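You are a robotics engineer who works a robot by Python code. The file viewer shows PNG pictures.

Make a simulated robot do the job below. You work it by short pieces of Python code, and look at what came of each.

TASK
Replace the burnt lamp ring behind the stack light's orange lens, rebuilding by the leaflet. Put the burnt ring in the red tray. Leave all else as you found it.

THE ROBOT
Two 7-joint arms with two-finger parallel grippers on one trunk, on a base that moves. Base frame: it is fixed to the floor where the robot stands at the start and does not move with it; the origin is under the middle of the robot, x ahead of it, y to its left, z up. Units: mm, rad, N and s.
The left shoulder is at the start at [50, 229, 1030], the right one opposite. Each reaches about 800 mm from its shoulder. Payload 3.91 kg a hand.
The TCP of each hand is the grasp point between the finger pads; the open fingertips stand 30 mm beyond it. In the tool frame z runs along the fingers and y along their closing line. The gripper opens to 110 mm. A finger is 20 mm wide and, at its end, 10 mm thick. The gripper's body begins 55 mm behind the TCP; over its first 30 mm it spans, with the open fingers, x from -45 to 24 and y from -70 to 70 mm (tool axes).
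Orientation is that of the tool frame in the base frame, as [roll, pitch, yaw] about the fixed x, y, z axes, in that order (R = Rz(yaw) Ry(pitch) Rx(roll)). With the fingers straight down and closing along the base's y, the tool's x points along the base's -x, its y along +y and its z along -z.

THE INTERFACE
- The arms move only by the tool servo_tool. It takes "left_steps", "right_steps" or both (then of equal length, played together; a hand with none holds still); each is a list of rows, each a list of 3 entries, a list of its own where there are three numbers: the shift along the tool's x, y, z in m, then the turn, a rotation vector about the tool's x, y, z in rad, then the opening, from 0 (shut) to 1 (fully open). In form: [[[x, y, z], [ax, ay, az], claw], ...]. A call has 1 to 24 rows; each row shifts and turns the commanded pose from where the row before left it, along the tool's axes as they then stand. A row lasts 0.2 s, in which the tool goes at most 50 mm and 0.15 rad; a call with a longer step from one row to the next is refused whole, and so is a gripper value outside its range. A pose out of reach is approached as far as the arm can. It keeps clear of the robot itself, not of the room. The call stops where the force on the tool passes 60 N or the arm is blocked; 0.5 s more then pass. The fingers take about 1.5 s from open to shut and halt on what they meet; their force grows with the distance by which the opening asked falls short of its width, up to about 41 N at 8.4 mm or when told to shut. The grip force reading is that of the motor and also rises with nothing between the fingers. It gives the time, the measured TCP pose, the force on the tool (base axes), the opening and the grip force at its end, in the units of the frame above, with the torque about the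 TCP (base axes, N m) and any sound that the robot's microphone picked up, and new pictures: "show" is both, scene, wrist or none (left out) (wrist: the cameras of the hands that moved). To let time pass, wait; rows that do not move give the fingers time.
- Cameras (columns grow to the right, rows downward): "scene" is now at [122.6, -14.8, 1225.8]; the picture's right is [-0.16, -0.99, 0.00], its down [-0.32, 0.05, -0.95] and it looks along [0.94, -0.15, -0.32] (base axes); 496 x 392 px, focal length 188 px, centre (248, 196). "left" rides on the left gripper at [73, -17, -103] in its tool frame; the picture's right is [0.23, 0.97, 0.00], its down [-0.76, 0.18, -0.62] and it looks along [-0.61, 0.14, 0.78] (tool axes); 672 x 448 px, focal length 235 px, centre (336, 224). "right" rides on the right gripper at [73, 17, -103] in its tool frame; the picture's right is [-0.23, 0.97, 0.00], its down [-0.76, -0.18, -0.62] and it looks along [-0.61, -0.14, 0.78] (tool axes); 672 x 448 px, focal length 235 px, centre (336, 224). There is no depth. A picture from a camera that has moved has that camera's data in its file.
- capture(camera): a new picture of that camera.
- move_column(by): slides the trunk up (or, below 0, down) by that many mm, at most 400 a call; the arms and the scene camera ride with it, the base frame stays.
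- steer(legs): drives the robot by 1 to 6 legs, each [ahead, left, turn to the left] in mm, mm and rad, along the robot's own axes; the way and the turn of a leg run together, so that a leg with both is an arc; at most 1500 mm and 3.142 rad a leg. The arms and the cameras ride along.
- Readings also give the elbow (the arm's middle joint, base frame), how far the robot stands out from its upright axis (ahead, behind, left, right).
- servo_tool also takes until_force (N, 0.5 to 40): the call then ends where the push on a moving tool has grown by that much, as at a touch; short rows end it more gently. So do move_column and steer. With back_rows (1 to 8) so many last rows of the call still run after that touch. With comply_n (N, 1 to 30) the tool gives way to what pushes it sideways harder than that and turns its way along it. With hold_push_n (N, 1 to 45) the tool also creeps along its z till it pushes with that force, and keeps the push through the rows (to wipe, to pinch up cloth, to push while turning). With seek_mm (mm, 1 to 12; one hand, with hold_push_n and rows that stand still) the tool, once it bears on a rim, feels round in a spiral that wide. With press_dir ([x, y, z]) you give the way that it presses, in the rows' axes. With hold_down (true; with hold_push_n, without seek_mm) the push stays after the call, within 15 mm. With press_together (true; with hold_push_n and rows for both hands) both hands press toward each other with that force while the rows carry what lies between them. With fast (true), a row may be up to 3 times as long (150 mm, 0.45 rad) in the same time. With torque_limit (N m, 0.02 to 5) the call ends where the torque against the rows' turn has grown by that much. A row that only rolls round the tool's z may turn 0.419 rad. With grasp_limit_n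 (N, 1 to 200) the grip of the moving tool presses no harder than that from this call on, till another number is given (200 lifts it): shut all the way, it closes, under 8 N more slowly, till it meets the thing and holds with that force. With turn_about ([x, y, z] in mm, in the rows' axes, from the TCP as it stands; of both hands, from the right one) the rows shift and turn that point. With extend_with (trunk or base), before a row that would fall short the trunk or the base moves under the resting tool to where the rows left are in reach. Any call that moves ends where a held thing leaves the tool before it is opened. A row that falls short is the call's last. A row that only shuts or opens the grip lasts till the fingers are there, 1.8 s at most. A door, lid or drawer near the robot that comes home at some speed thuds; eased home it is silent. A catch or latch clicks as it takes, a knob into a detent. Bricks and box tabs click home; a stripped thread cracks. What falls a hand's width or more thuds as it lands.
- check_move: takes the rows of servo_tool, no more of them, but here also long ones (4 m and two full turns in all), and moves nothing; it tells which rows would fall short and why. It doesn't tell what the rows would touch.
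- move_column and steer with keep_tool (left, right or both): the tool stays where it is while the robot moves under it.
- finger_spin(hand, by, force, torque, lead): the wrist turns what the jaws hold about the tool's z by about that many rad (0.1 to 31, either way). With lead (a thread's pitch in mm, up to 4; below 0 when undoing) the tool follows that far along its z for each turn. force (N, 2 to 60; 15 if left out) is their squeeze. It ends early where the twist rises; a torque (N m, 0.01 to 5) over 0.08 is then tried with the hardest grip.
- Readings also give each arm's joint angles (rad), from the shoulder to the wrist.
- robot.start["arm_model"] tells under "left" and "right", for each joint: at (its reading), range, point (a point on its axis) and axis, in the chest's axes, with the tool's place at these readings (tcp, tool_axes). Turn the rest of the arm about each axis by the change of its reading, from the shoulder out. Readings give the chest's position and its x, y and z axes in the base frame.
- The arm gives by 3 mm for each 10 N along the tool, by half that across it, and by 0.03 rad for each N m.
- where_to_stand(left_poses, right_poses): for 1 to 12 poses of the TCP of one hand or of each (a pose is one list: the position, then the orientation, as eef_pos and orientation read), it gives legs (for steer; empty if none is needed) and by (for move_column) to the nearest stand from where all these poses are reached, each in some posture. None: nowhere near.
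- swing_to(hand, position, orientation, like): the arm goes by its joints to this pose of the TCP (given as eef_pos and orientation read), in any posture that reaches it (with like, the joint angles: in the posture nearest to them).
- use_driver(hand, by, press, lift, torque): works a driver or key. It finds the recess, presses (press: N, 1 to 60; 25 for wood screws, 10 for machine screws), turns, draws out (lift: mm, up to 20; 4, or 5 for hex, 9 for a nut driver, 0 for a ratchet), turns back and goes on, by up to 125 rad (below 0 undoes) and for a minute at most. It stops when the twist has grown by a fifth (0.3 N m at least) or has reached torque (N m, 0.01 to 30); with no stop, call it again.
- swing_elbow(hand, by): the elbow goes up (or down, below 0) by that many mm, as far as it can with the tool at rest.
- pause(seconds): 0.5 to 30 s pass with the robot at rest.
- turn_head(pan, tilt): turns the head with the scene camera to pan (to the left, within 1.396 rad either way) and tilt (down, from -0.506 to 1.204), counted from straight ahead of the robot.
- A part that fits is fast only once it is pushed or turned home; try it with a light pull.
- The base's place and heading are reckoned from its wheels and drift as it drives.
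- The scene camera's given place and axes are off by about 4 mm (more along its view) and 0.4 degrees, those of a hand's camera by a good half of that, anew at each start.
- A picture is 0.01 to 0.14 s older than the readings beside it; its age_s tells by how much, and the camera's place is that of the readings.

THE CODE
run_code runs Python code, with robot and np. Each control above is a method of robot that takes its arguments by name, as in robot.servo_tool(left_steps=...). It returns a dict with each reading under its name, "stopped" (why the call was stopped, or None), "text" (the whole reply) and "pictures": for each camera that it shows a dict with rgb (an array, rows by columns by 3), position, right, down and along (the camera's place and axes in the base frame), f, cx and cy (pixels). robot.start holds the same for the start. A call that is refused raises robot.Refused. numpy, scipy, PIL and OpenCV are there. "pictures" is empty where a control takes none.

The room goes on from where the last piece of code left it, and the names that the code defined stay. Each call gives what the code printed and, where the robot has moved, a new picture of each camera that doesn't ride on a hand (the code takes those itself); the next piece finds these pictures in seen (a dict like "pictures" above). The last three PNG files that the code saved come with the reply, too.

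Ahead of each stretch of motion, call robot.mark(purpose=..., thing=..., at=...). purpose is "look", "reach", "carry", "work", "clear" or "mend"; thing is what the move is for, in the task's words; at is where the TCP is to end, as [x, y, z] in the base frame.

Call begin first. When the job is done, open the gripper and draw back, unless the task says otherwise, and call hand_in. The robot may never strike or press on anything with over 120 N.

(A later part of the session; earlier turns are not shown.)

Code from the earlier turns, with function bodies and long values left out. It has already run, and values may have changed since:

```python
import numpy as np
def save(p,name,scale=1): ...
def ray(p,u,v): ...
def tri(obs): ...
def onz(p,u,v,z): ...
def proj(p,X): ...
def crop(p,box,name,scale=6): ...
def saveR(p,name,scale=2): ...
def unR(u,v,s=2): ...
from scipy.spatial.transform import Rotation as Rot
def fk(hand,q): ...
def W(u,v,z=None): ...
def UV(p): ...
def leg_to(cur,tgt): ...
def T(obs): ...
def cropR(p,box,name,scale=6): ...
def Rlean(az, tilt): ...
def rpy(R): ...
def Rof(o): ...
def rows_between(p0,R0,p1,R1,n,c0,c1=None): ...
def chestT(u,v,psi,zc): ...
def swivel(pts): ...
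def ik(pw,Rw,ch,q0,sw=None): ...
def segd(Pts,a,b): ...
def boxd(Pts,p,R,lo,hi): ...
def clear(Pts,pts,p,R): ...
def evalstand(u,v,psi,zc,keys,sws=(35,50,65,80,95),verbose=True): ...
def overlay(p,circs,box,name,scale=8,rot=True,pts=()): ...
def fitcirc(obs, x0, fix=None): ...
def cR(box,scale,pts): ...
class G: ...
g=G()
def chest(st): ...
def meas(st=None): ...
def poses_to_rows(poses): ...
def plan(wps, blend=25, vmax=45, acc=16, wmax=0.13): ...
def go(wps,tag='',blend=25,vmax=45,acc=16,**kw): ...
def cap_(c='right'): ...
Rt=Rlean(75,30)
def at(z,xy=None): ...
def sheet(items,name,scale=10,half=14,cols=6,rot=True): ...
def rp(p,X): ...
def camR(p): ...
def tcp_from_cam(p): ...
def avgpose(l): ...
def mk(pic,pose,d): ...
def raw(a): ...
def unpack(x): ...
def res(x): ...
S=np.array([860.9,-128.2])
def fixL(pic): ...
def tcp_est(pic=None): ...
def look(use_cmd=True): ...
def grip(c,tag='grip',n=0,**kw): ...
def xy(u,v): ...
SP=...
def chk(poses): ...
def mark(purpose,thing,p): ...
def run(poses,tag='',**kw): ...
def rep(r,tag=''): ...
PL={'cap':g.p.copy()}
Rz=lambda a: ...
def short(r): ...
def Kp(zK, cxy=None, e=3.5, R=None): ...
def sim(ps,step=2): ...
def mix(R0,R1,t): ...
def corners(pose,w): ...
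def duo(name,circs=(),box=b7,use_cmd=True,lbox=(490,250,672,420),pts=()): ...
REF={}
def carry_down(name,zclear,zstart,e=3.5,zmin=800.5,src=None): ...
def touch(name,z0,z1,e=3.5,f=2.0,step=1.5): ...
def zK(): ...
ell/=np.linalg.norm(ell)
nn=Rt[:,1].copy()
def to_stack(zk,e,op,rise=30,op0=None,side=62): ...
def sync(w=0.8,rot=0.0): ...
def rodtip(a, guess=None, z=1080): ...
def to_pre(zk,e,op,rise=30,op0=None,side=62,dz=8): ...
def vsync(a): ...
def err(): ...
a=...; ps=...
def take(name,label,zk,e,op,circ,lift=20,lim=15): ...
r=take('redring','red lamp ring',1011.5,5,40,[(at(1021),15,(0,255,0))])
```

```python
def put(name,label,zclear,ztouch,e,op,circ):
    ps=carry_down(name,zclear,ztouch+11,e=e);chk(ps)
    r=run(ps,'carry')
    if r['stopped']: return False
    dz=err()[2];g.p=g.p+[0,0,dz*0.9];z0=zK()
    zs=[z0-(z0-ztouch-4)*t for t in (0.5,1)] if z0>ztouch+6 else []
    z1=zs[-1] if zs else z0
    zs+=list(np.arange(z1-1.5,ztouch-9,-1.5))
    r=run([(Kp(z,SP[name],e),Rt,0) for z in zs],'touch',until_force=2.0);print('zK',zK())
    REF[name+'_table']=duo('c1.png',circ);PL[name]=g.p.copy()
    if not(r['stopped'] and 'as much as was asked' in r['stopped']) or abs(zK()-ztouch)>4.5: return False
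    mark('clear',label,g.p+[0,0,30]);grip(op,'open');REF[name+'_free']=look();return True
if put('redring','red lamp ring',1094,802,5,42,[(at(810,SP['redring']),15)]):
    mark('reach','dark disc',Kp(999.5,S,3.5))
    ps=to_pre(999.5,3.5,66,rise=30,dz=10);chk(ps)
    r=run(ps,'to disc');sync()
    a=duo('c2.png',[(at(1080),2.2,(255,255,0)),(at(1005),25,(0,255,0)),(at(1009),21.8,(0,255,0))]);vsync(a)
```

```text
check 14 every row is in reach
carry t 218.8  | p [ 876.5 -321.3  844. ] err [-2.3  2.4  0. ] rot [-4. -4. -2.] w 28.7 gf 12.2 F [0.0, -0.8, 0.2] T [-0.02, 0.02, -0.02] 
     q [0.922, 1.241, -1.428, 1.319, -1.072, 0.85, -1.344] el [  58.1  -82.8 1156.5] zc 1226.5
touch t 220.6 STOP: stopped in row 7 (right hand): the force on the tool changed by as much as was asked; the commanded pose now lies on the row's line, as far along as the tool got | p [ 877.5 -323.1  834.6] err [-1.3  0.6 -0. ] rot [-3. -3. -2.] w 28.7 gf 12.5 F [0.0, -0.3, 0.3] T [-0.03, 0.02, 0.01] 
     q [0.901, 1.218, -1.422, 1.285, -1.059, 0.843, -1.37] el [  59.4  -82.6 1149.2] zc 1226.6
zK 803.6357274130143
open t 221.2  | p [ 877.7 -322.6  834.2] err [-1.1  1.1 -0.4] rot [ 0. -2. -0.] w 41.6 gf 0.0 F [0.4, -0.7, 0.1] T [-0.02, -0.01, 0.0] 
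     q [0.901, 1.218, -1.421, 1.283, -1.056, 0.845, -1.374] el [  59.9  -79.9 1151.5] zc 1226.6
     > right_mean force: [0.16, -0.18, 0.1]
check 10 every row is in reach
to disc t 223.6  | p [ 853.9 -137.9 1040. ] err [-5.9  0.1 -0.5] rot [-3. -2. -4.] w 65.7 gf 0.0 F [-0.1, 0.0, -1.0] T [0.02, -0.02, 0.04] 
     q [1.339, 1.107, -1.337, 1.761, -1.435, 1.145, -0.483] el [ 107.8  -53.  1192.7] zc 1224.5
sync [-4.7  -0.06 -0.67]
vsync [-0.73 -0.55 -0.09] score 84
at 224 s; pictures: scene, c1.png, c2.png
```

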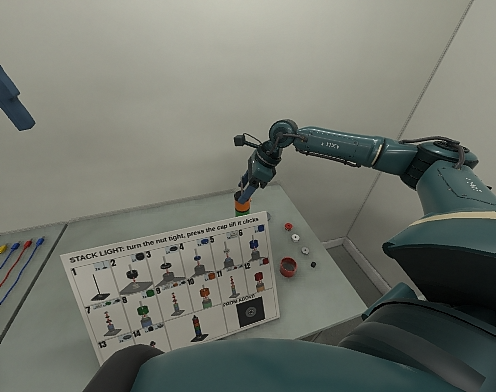

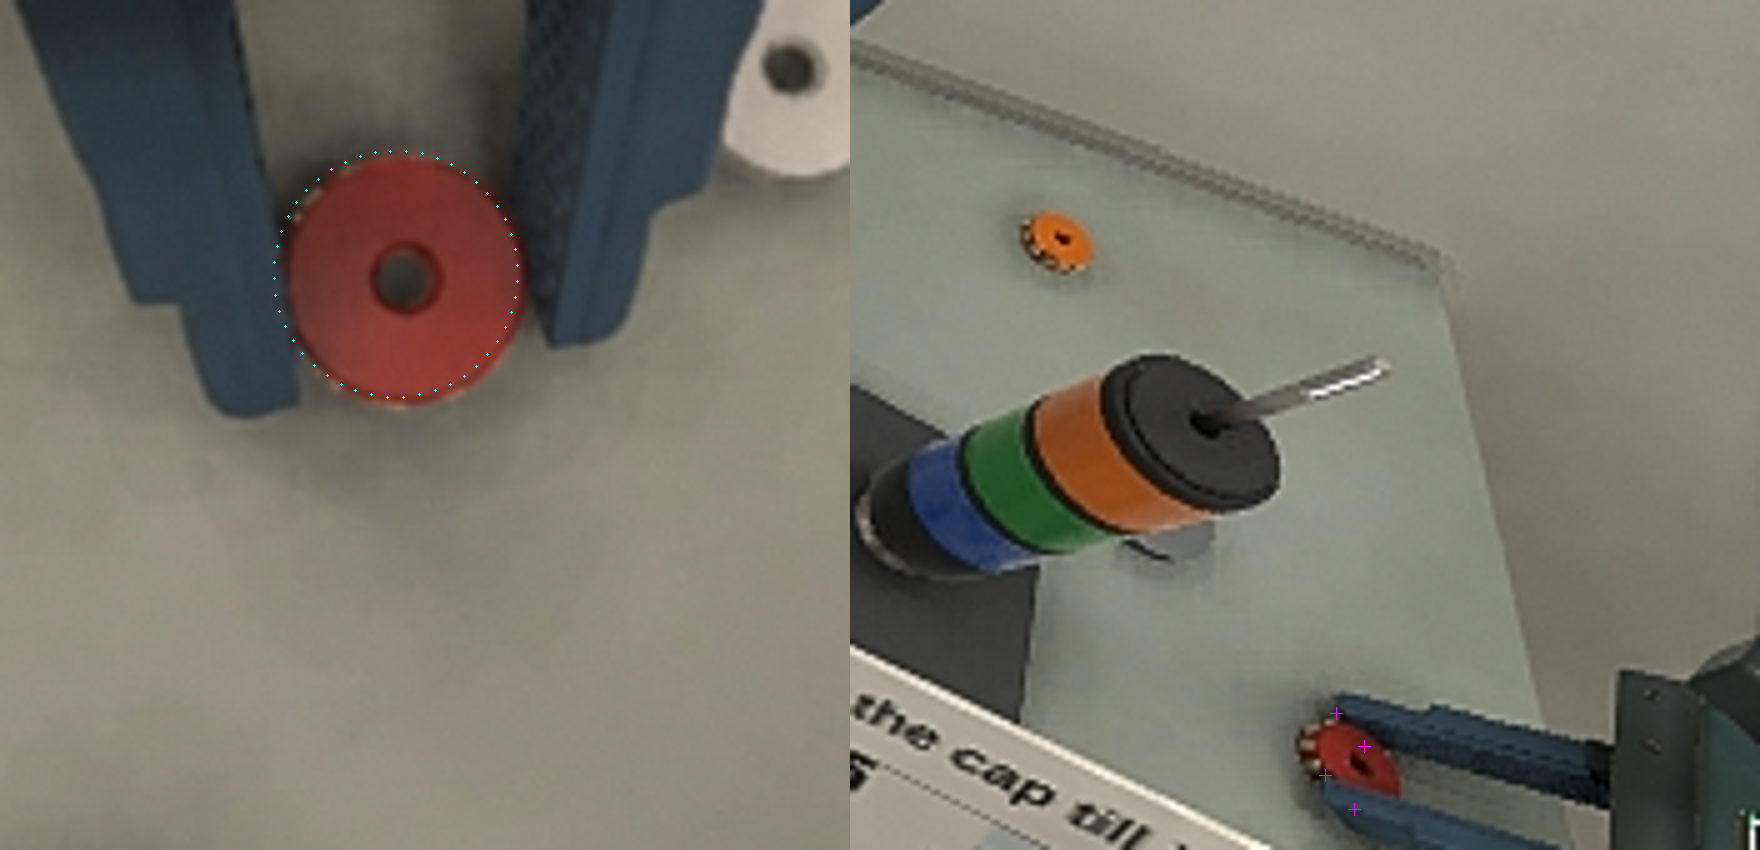

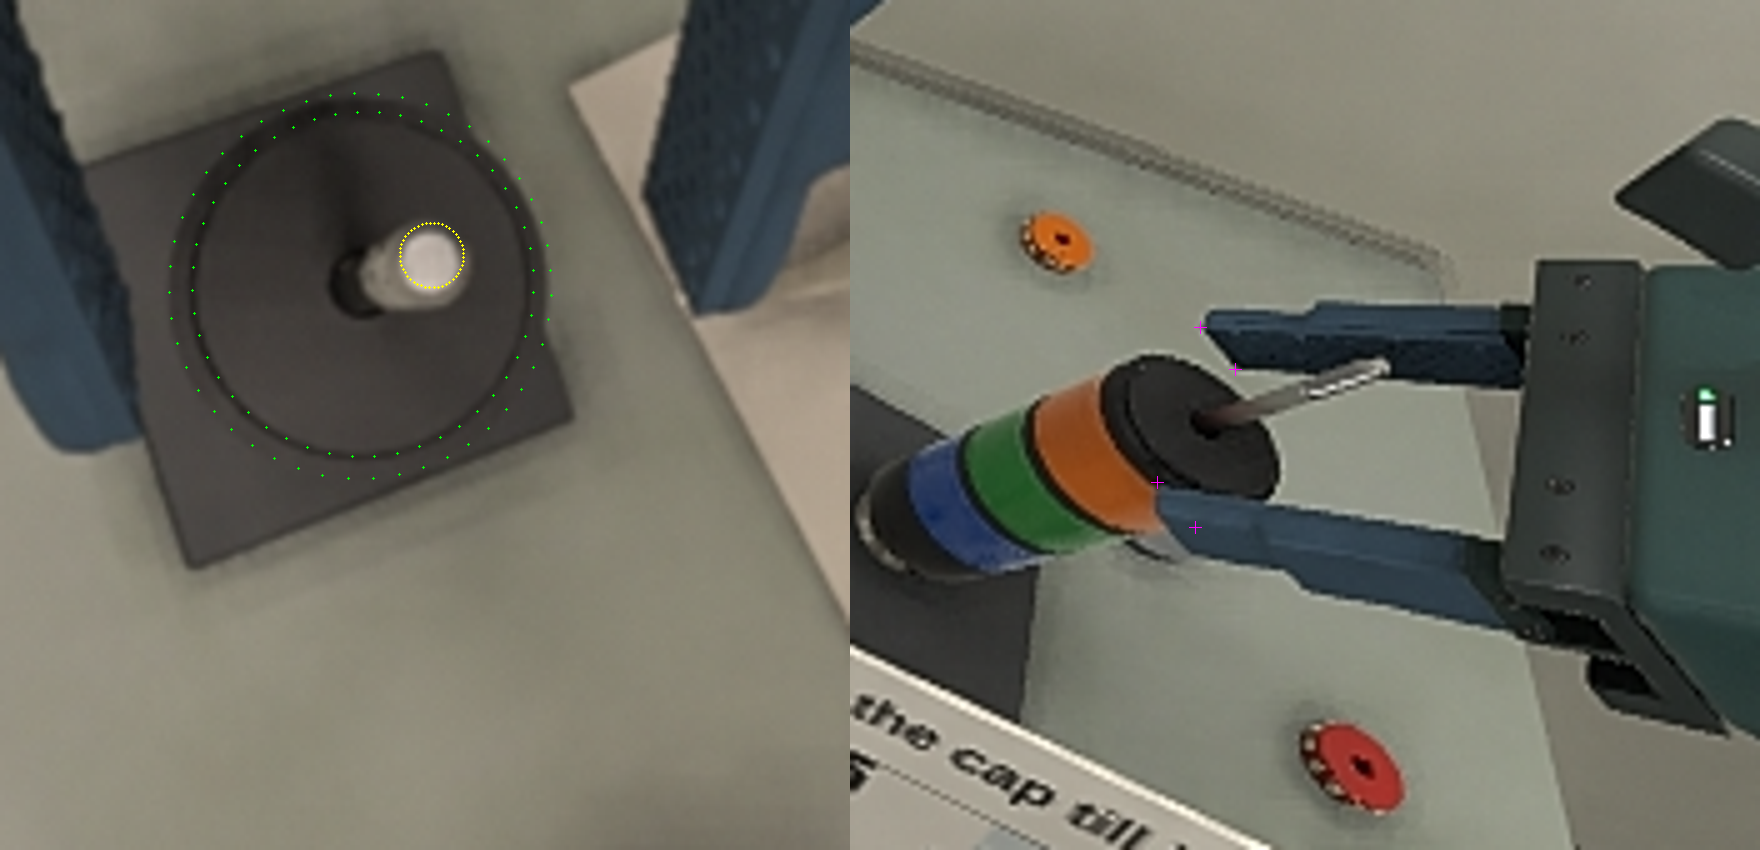

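```python
g.p=g.p+[1.2,0,0]
def verr():
    a=look(False);t,b=rodtip(a);p=a['pose'][0].copy()
    if b[0]>12 and np.linalg.norm(S-t)<3:p[:2]+=S-t
    return (p-g.p).round(1)
def take(name,label,zk,e,op,circ,lift=20,lim=15,ztol=1.6):
    go([(Kp(zk,S,e),Rt,op)],'down',vmax=8);er=verr();print('err',er)
    if abs(er[2])>ztol or abs(er@nn)>1.5 or abs(er@ell)>2:
        g.p=g.p+er*0.8;go([(Kp(zk,S,e),Rt,op)],'trim',vmax=5);print('err',verr())
    grip(0,n=1,grasp_limit_n=lim)
    REF[name]=duo('c1.png',[(at(1080),2.2,(255,255,0))]+circ);REF[name]['cmd']=g.p.copy();REF[name]['dz']=err()[2];REF[name]['zk']=zk
    mark('carry',label,Kp(802,SP[name],e) if name in SP else W(360,520,840))
    return go([(g.p+[0,0,lift],Rt,0)],'lift',vmax=10,until_force=6)
r=take('disc','dark disc',999.5,3.5,61,[(at(1005),25,(0,255,0))],lim=18,ztol=1.2)
duo('c2.png');
```

```text
down t 224.8  | p [ 859.5 -139.1 1030.1] err [-0.3 -1.1 -0.4] rot [-3. -2. -4.] w 65.7 gf 0.0 F [1.1, 0.2, 0.1] T [-0.03, -0.03, -0.01] 
     q [1.321, 1.096, -1.342, 1.738, -1.44, 1.129, -0.503] el [ 112.6  -51.4 1190.1] zc 1224.5
err [ 0.2 -0.1  0.5]
grip t 226.4  | p [ 859.5 -139.1 1030.1] err [-0.3 -1.1 -0.4] rot [-3. -2. -4.] w 47.5 gf 15.6 F [0.2, 0.0, 0.8] T [-0.01, -0.04, 0.02] 
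     q [1.321, 1.096, -1.34, 1.738, -1.44, 1.129, -0.501] el [ 112.6  -51.4 1190.1] zc 1224.5
     > right_mean force: [0.05, -0.15, -0.09]
lift t 227.6  | p [ 859.8 -137.5 1050.2] err [ 0.   0.5 -0.3] rot [-5.  1. -3.] w 47.5 gf 15.9 F [-2.1, -2.3, -1.3] T [-0.05, 0.07, 0.01] 
     q [1.356, 1.093, -1.321, 1.737, -1.422, 1.18, -0.489] el [ 112.   -47.8 1196. ] zc 1224.5
at 228 s; pictures: scene, c1.png, c2.png
```

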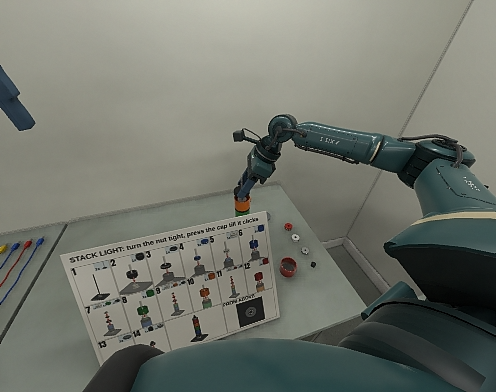

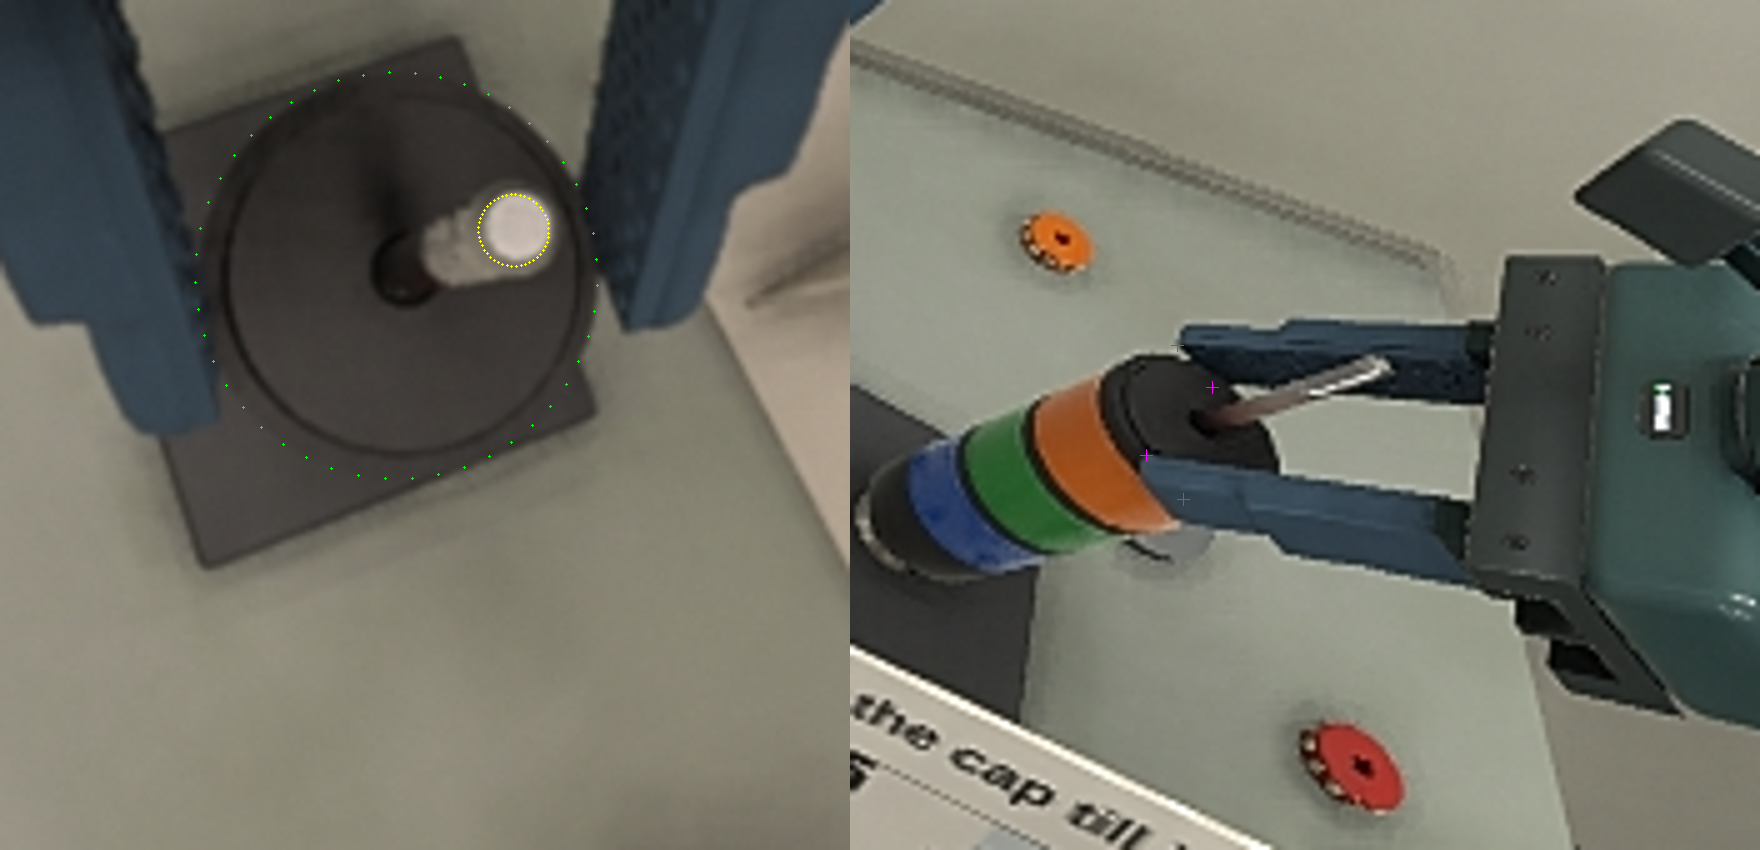

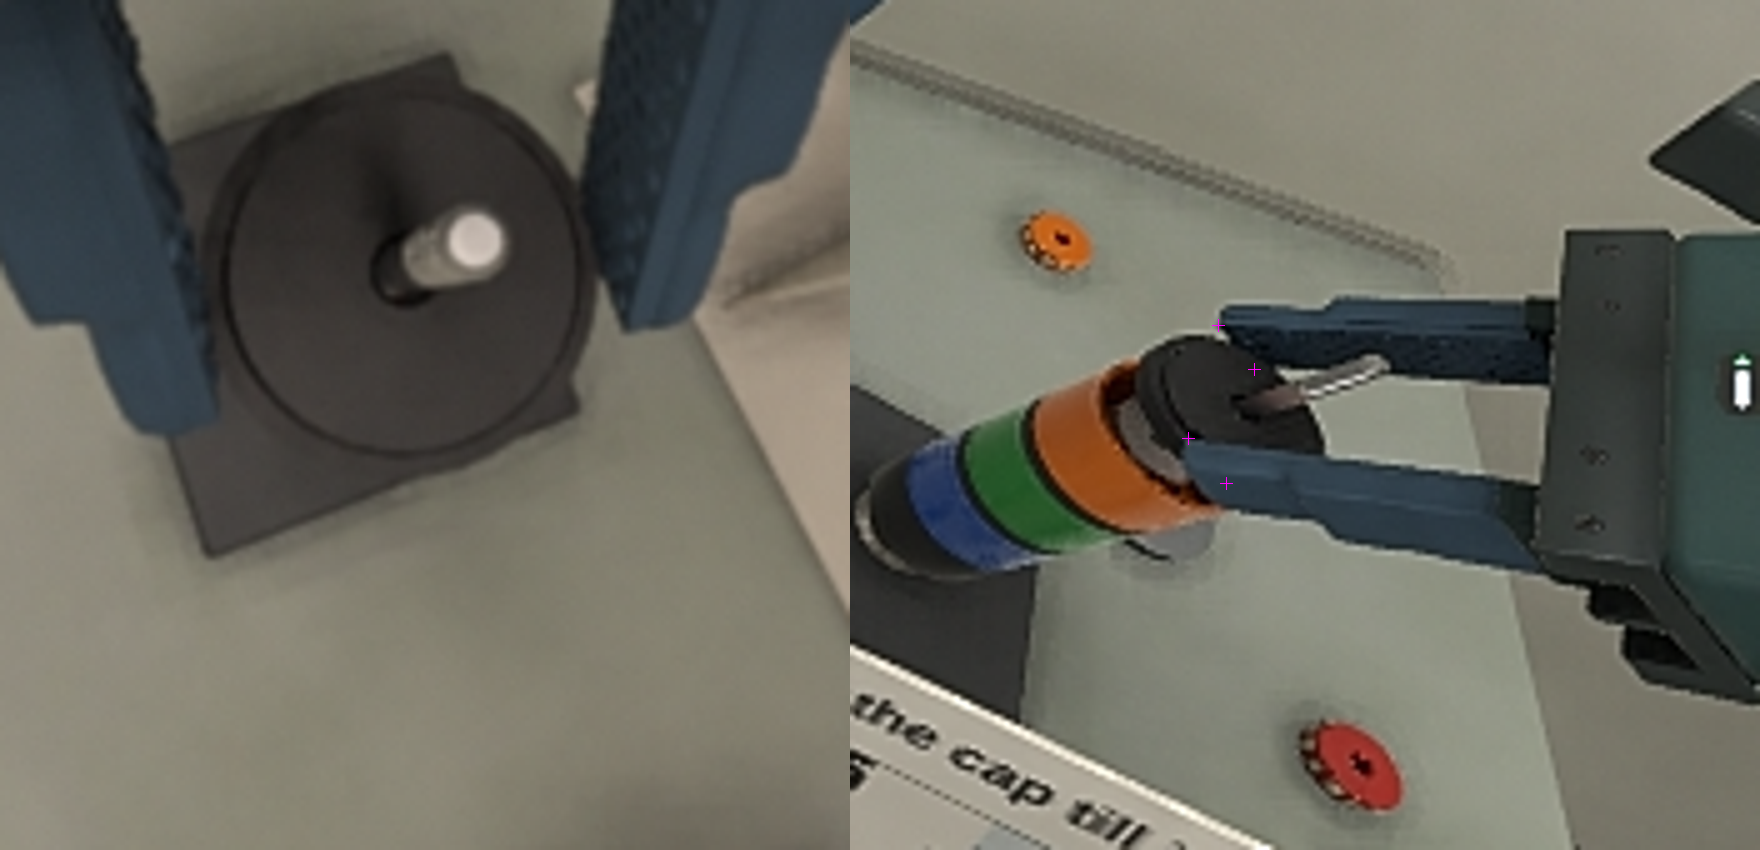

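```python
g.p=g.p+[0.6,0.7,0]
if put('disc','dark disc',1096,804,3.5,62,[(at(809,SP['disc']),25)]):
    mark('reach','orange lens',Kp(976,S,8))
    ps=to_pre(976,8,74,rise=30,dz=22);chk(ps)
    r=run(ps,'to orange lens');sync(0.65)
    a=duo('c2.png',[(at(1080),2.2,(255,255,0)),(at(998),25,(0,255,0))]);print(verr())
```

```text
check 14 every row is in reach
carry t 230.8  | p [ 865.3 -243.8  844.6] err [-0.4  1.5 -1.4] rot [-3. -3. -3.] w 47.5 gf 15.7 F [-0.5, -0.4, 0.1] T [-0.01, 0.0, 0.02] 
     q [0.93, 1.161, -1.408, 1.461, -1.286, 0.784, -1.049] el [  72.6  -67.9 1144.7] zc 1225.9
touch t 232.8 STOP: stopped in row 7 (right hand): the force on the tool changed by as much as was asked; the commanded pose now lies on the row's line, as far along as the tool got | p [ 866.7 -243.6  837.4] err [1.  1.7 0.5] rot [-3. -1. -2.] w 47.5 gf 15.8 F [-1.5, 0.2, 0.4] T [0.0, 0.01, 0.04] 
     q [0.953, 1.145, -1.456, 1.431, -1.257, 0.766, -1.073] el [  78.5  -65.1 1144.4] zc 1225.6
zK 805.9325805155851
open t 233.3  | p [ 866.7 -243.6  837.3] err [1.  1.7 0.4] rot [-3. -1. -2.] w 61.8 gf 0.1 F [-0.4, -0.2, -0.3] T [-0.01, 0.03, -0.02] 
     q [0.953, 1.145, -1.456, 1.431, -1.257, 0.766, -1.073] el [  78.5  -65.1 1144.4] zc 1225.6
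     > right_mean force: [0.2, 0.13, 0.08]
check 9 every row is in reach
to orange lens t 235.6  | p [ 861.  -140.4 1027.5] err [ 1.8  2.  -1.5] rot [-3.  2. -3.] w 74.2 gf 0.0 F [0.3, 0.0, 0.1] T [0.02, -0.03, 0.0] 
     q [1.33, 1.098, -1.363, 1.728, -1.429, 1.121, -0.517] el [ 109.3  -51.3 1191.5] zc 1224.7
sync [ 1.92  2.32 -1.61]
[ 0.6 -0.2 -0.6]
at 236 s; pictures: scene, c1.png, c2.png
```

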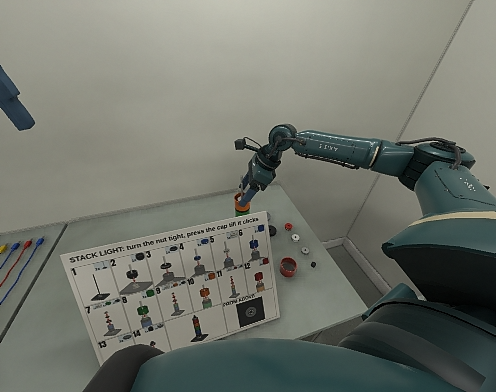

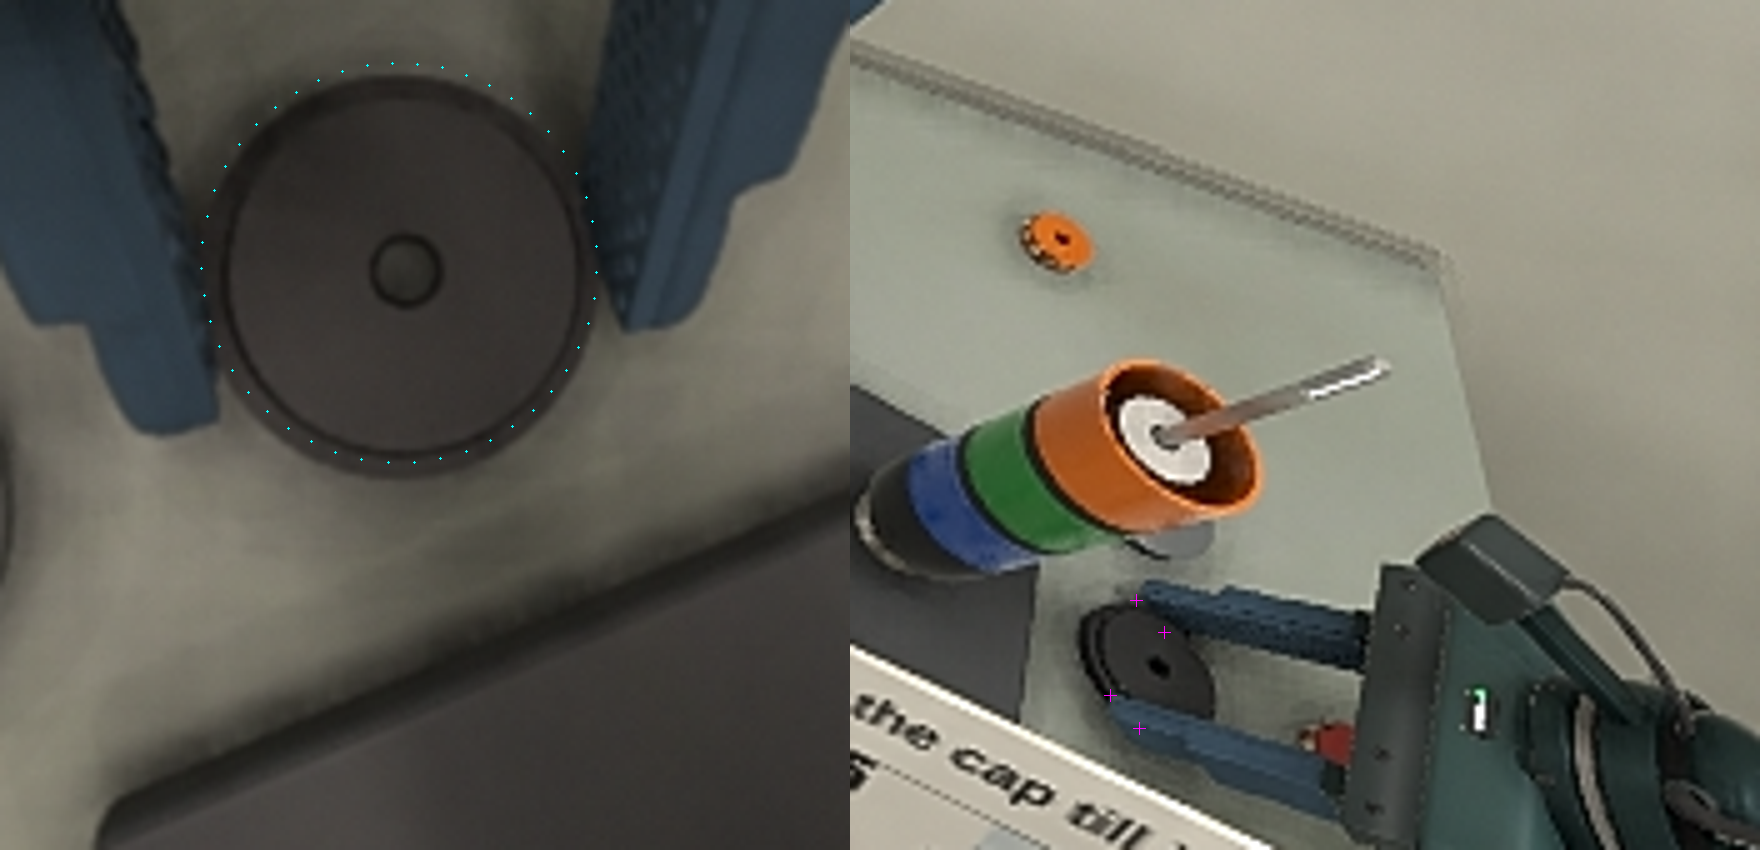

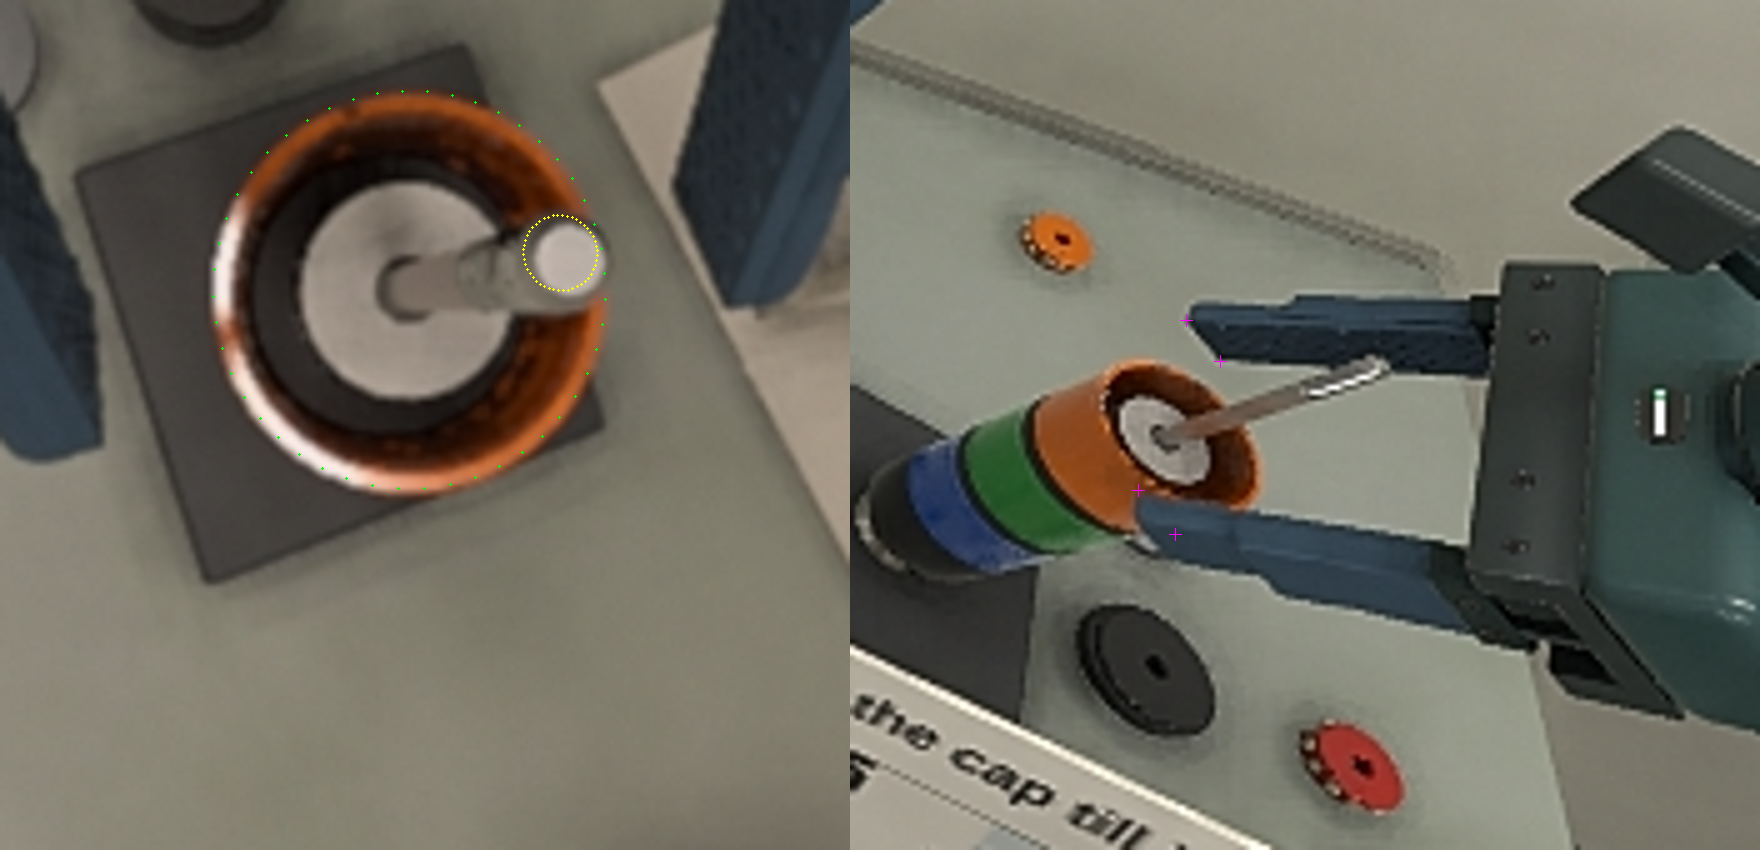

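```python
print('camera z over corner',a['position'][2]-zK())
g.p=g.p+[0.3,-0.1,-0.4]
go([(Kp(977,S,8),Rt,62)],'down',vmax=12);er=verr();print('err',er)
if abs(er@nn)>1.8:
    g.p=g.p+er*0.8;go([(Kp(977,S,8),Rt,62)],'trim',vmax=5)
grip(0,n=1,grasp_limit_n=15)
name='orlens';REF[name]=duo('c2.png',[(at(1080),2.2,(255,255,0)),(at(998),25,(0,255,0))]);REF[name]['cmd']=g.p.copy();REF[name]['dz']=err()[2];REF[name]['zk']=977;print(REF[name]['dz'])
mark('carry','orange lens',Kp(814,SP['orlens'],8))
ok=put('orlens','orange lens',1102,814,8,62,[(at(835,SP['orlens']),25)]);print(ok)
Lx=fixL(cap_('left'));overlay(Lx,[(at(991),14),(at(962),25,(0,255,0))],(500,300,620,380),'c3.png',12)
```

```text
camera z over corner 150.9812805067687
down t 236.5  | p [ 858.8 -142.6 1007.5] err [-0.4 -0.2 -0.5] rot [-4. -5. -2.] w 62.1 gf 0.0 F [0.3, -0.1, -0.3] T [-0.05, 0.03, -0.03] 
     q [1.292, 1.107, -1.375, 1.735, -1.454, 1.075, -0.529] el [ 107.9  -55.8 1186.6] zc 1224.7
err [ 0.  -0.6 -0.1]
grip t 238.2  | p [ 859.3 -143.1 1007.5] err [ 0.1 -0.7 -0.5] rot [-6. -2. -3.] w 48.7 gf 12.2 F [-0.3, 0.6, -0.2] T [0.0, 0.05, 0.02] 
     q [1.292, 1.105, -1.374, 1.73, -1.447, 1.08, -0.532] el [ 107.9  -55.8 1186.6] zc 1224.6
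     > right_mean force: [0.13, -0.03, 0.22]
0.2
check 17 every row is in reach
carry t 242.0  | p [ 787.9 -256.9  857. ] err [2.4 0.5 1. ] rot [-3. -5. -3.] w 48.7 gf 12.0 F [0.7, 0.2, -1.2] T [0.01, 0.0, 0.0] 
     q [0.972, 1.37, -1.576, 1.806, -1.389, 0.628, -0.888] el [  31.5 -102.9 1183.6] zc 1228.3
touch t 243.8 STOP: stopped in row 7 (right hand): the force on the tool changed by as much as was asked; the commanded pose now lies on the row's line, as far along as the tool got | p [ 785.8 -259.5  845.7] err [ 0.3 -2.1 -0.1] rot [-3. -3. -3.] w 48.7 gf 11.9 F [0.2, -0.2, 0.1] T [0.04, 0.03, 0.0] 
     q [0.948, 1.354, -1.58, 1.78, -1.379, 0.606, -0.913] el [  33.3 -101.1 1178.1] zc 1228.2
zK 814.8255227427443
open t 244.4  | p [ 786.  -258.1  846.3] err [ 0.5 -0.7  0.5] rot [-3. -3. -3.] w 61.6 gf 0.0 F [-0.2, 0.2, 0.3] T [0.06, -0.01, -0.04] 
     q [0.949, 1.351, -1.58, 1.78, -1.382, 0.606, -0.908] el [  35.9  -99.9 1179. ] zc 1228.2
     > right_mean force: [0.08, -0.03, -0.08]
True
at 244 s; pictures: scene, c2.png, c1.png, c3.png
```

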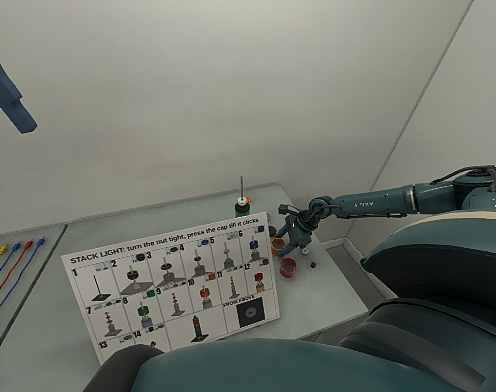

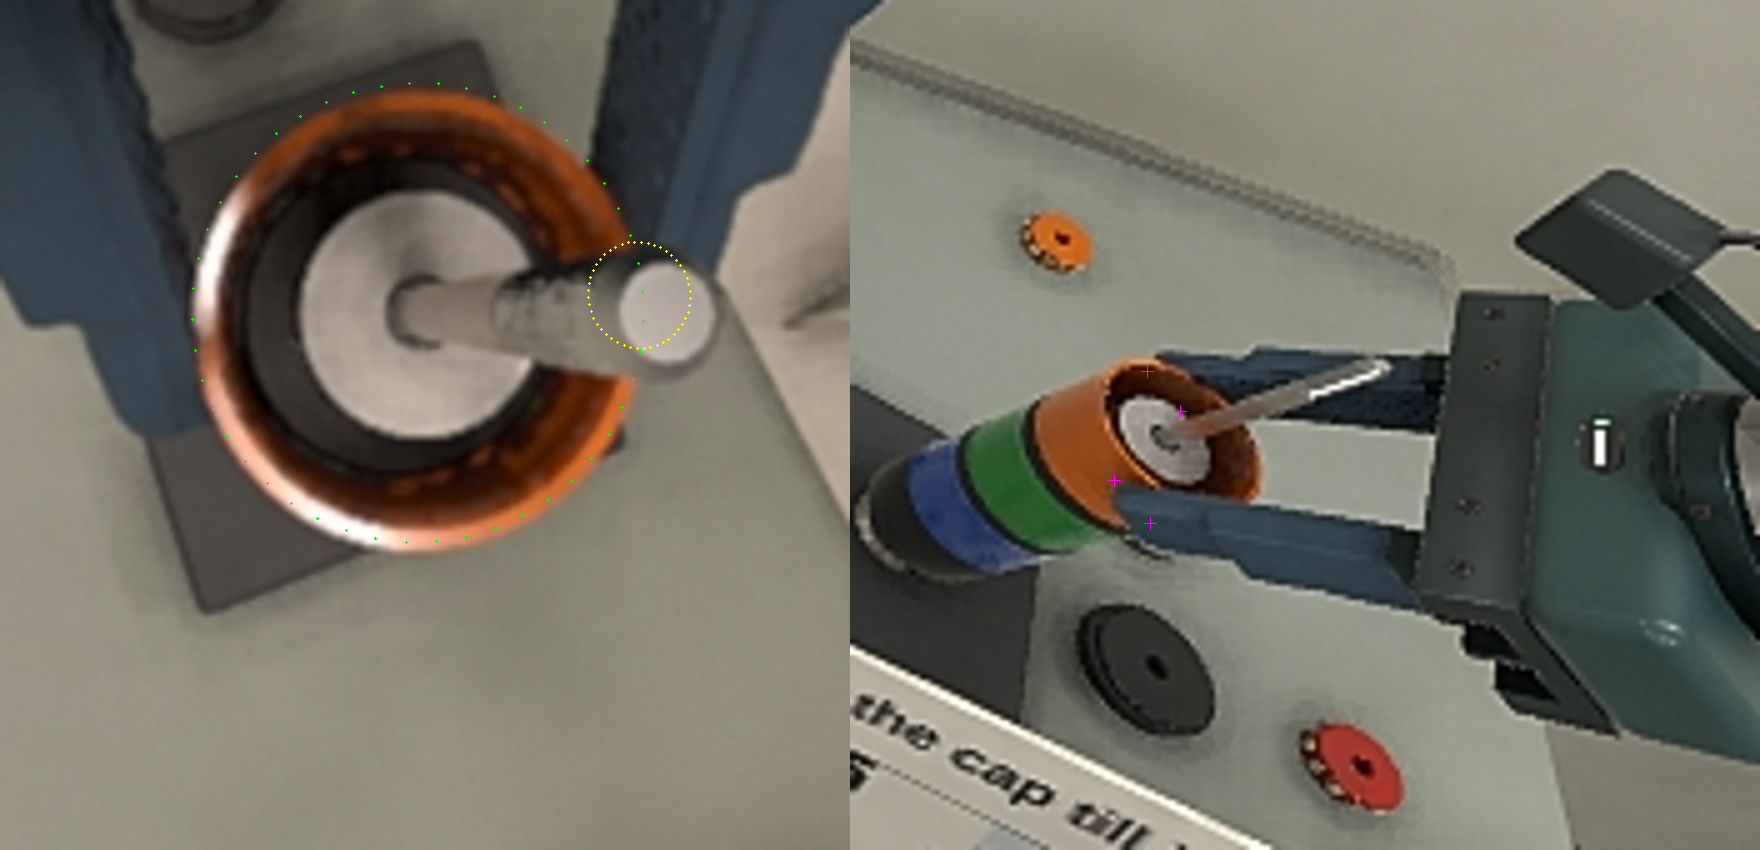

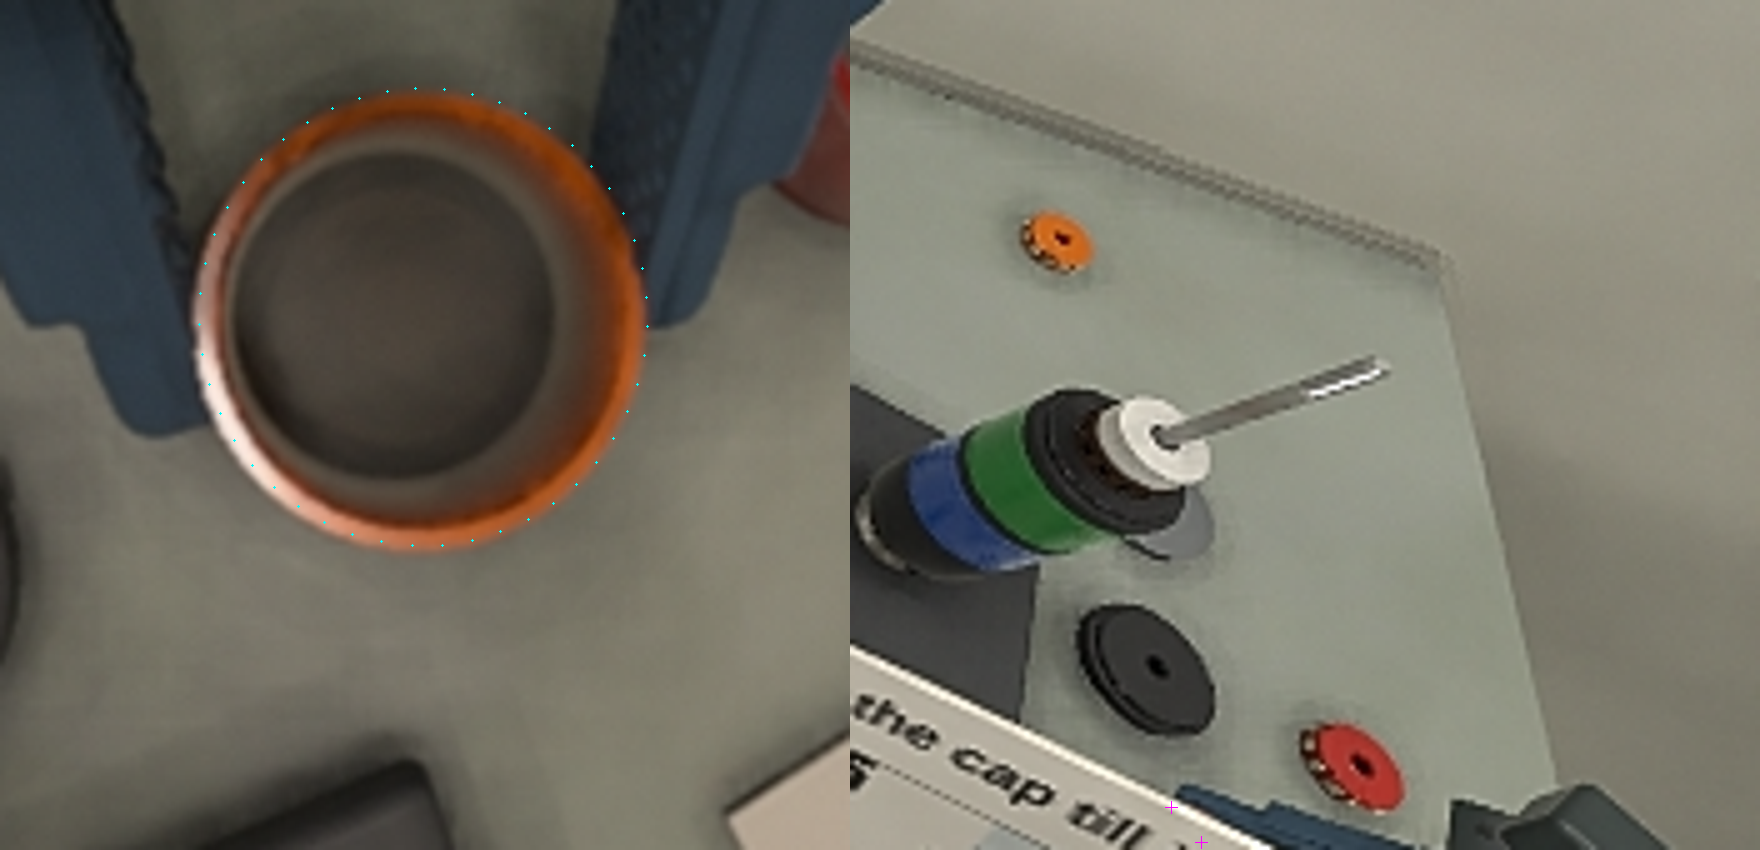

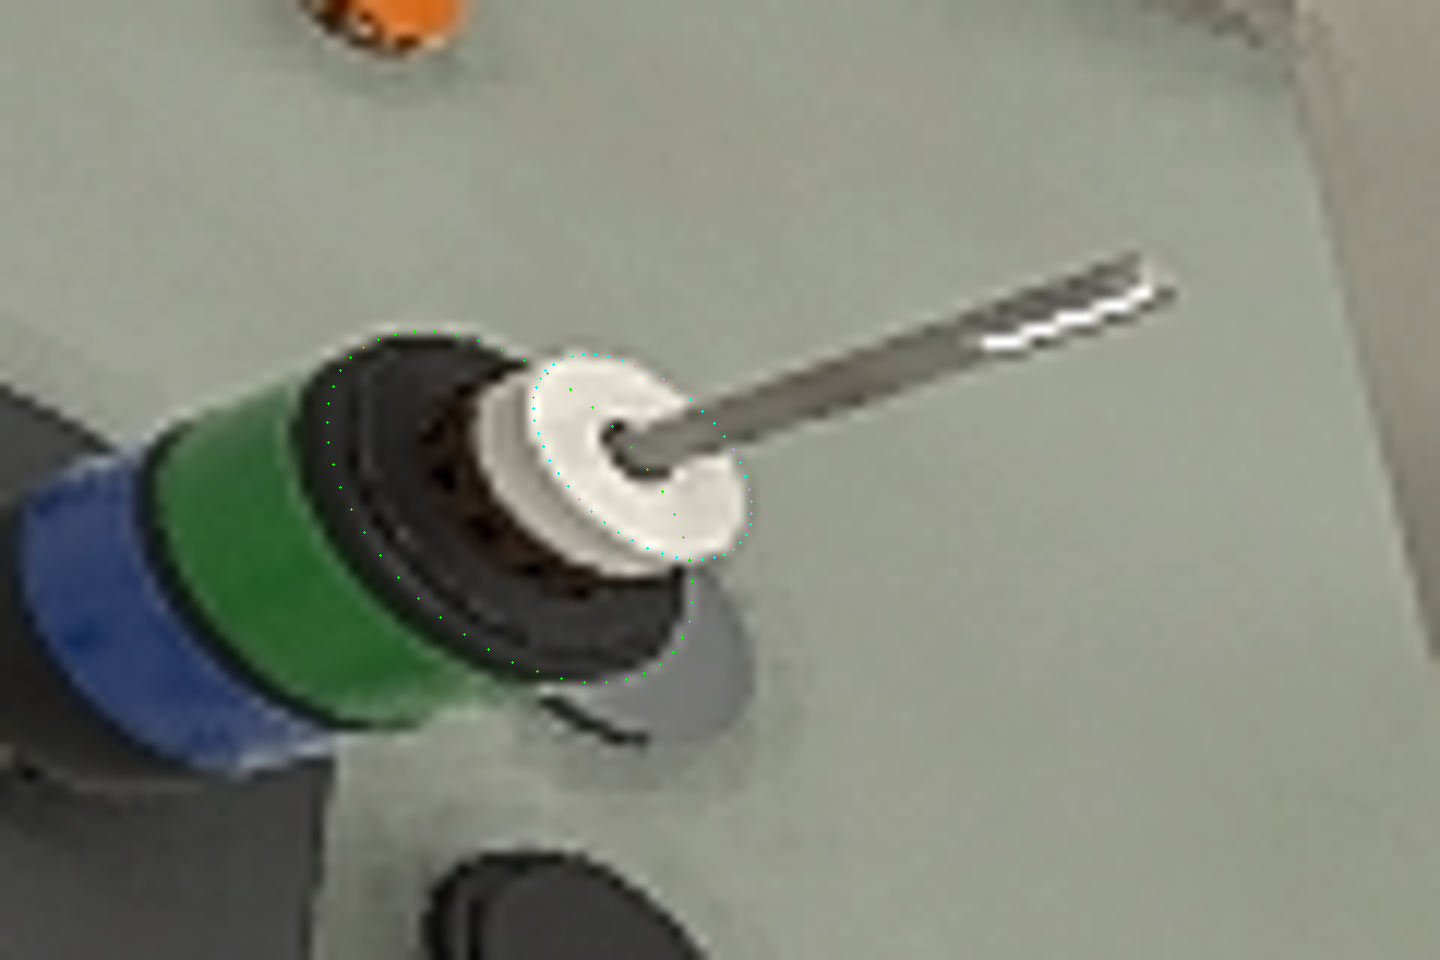

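```python
g.R=Rot.from_rotvec([-0.003,-0.002,-0.003]).as_matrix()@g.R
mark('reach','white spacer of the orange tier',Kp(981,S,5))
ps=to_pre(981,5,52,rise=45,dz=12);sim(ps,3);chk(ps)
r=run(ps,'to spacer 2');er=verr();print(er);g.p=g.p+0.7*er
a=duo('c3.png',[(at(1080),2.2,(255,255,0)),(at(991),14,(0,255,0))],use_cmd=False)
if not r['stopped']:
    r=take('w2','white spacer of the orange tier',981,5,40,[(at(991),14,(0,255,0))])
    duo('c2.png');
```

```text
[256.3 146.1 855.2] [ 0.96  1.37 -1.57  1.8  -1.38  0.63 -0.9 ] sw 72 leaf 55 axis 92
[290.8 149.3 944.7] [ 1.13  1.4  -1.46  1.83 -1.33  0.88 -0.83] sw 81 leaf 75 axis 79
[ 331.3  197.8 1030.7] [ 1.33  1.26 -1.38  1.78 -1.35  1.11 -0.64] sw 92 leaf 63 axis 72
[ 346.6  252.1 1024. ] [ 1.34  1.1  -1.4   1.73 -1.42  1.09 -0.53] sw 93 leaf 56 axis 16
[ 346.6  252.1 1024. ] [ 1.34  1.1  -1.4   1.73 -1.42  1.09 -0.53] sw 93 leaf 56 axis 16
check 10 every row is in reach
to spacer 2 t 247.0  | p [ 859.7 -138.9 1024.2] err [0.1 0.6 0.2] rot [-2.  3.  3.] w 51.7 gf 0.1 F [1.2, -0.6, -0.3] T [0.01, -0.01, 0.01] 
     q [1.333, 1.096, -1.381, 1.724, -1.422, 1.107, -0.527] el [ 110.   -49.  1193.7] zc 1226.8
[ 1.4  0.  -0.4]
down t 248.3  | p [ 859.9 -139.1 1012. ] err [0.3 0.4 0. ] rot [-0.  5.  4.] w 39.8 gf 0.1 F [0.4, -0.2, -0.6] T [0.02, -0.01, 0.0] 
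     q [1.309, 1.094, -1.386, 1.719, -1.433, 1.082, -0.539] el [ 107.8  -50.6 1186.6] zc 1226.8
err [ 1.1 -0.8  0.4]
grip t 250.3  | p [ 859.4 -139.2 1012.2] err [-0.2  0.3  0.2] rot [ 0. -1.  4.] w 27.1 gf 11.9 F [0.3, -1.0, 0.1] T [0.0, -0.01, 0.03] 
     q [1.309, 1.098, -1.386, 1.726, -1.438, 1.079, -0.536] el [ 111.9  -49.6 1189.7] zc 1226.8
     > right_mean force: [-0.36, -0.1, 0.01]
lift t 251.5  | p [ 860.  -139.7 1031.4] err [ 0.4 -0.2 -0.6] rot [1. 1. 5.] w 27.1 gf 12.1 F [-1.5, 0.9, -0.9] T [0.01, 0.03, 0.04] 
     q [1.339, 1.101, -1.367, 1.733, -1.422, 1.122, -0.524] el [ 108.9  -51.3 1193.4] zc 1226.8
at 252 s; pictures: scene, c3.png, c1.png, c2.png
```

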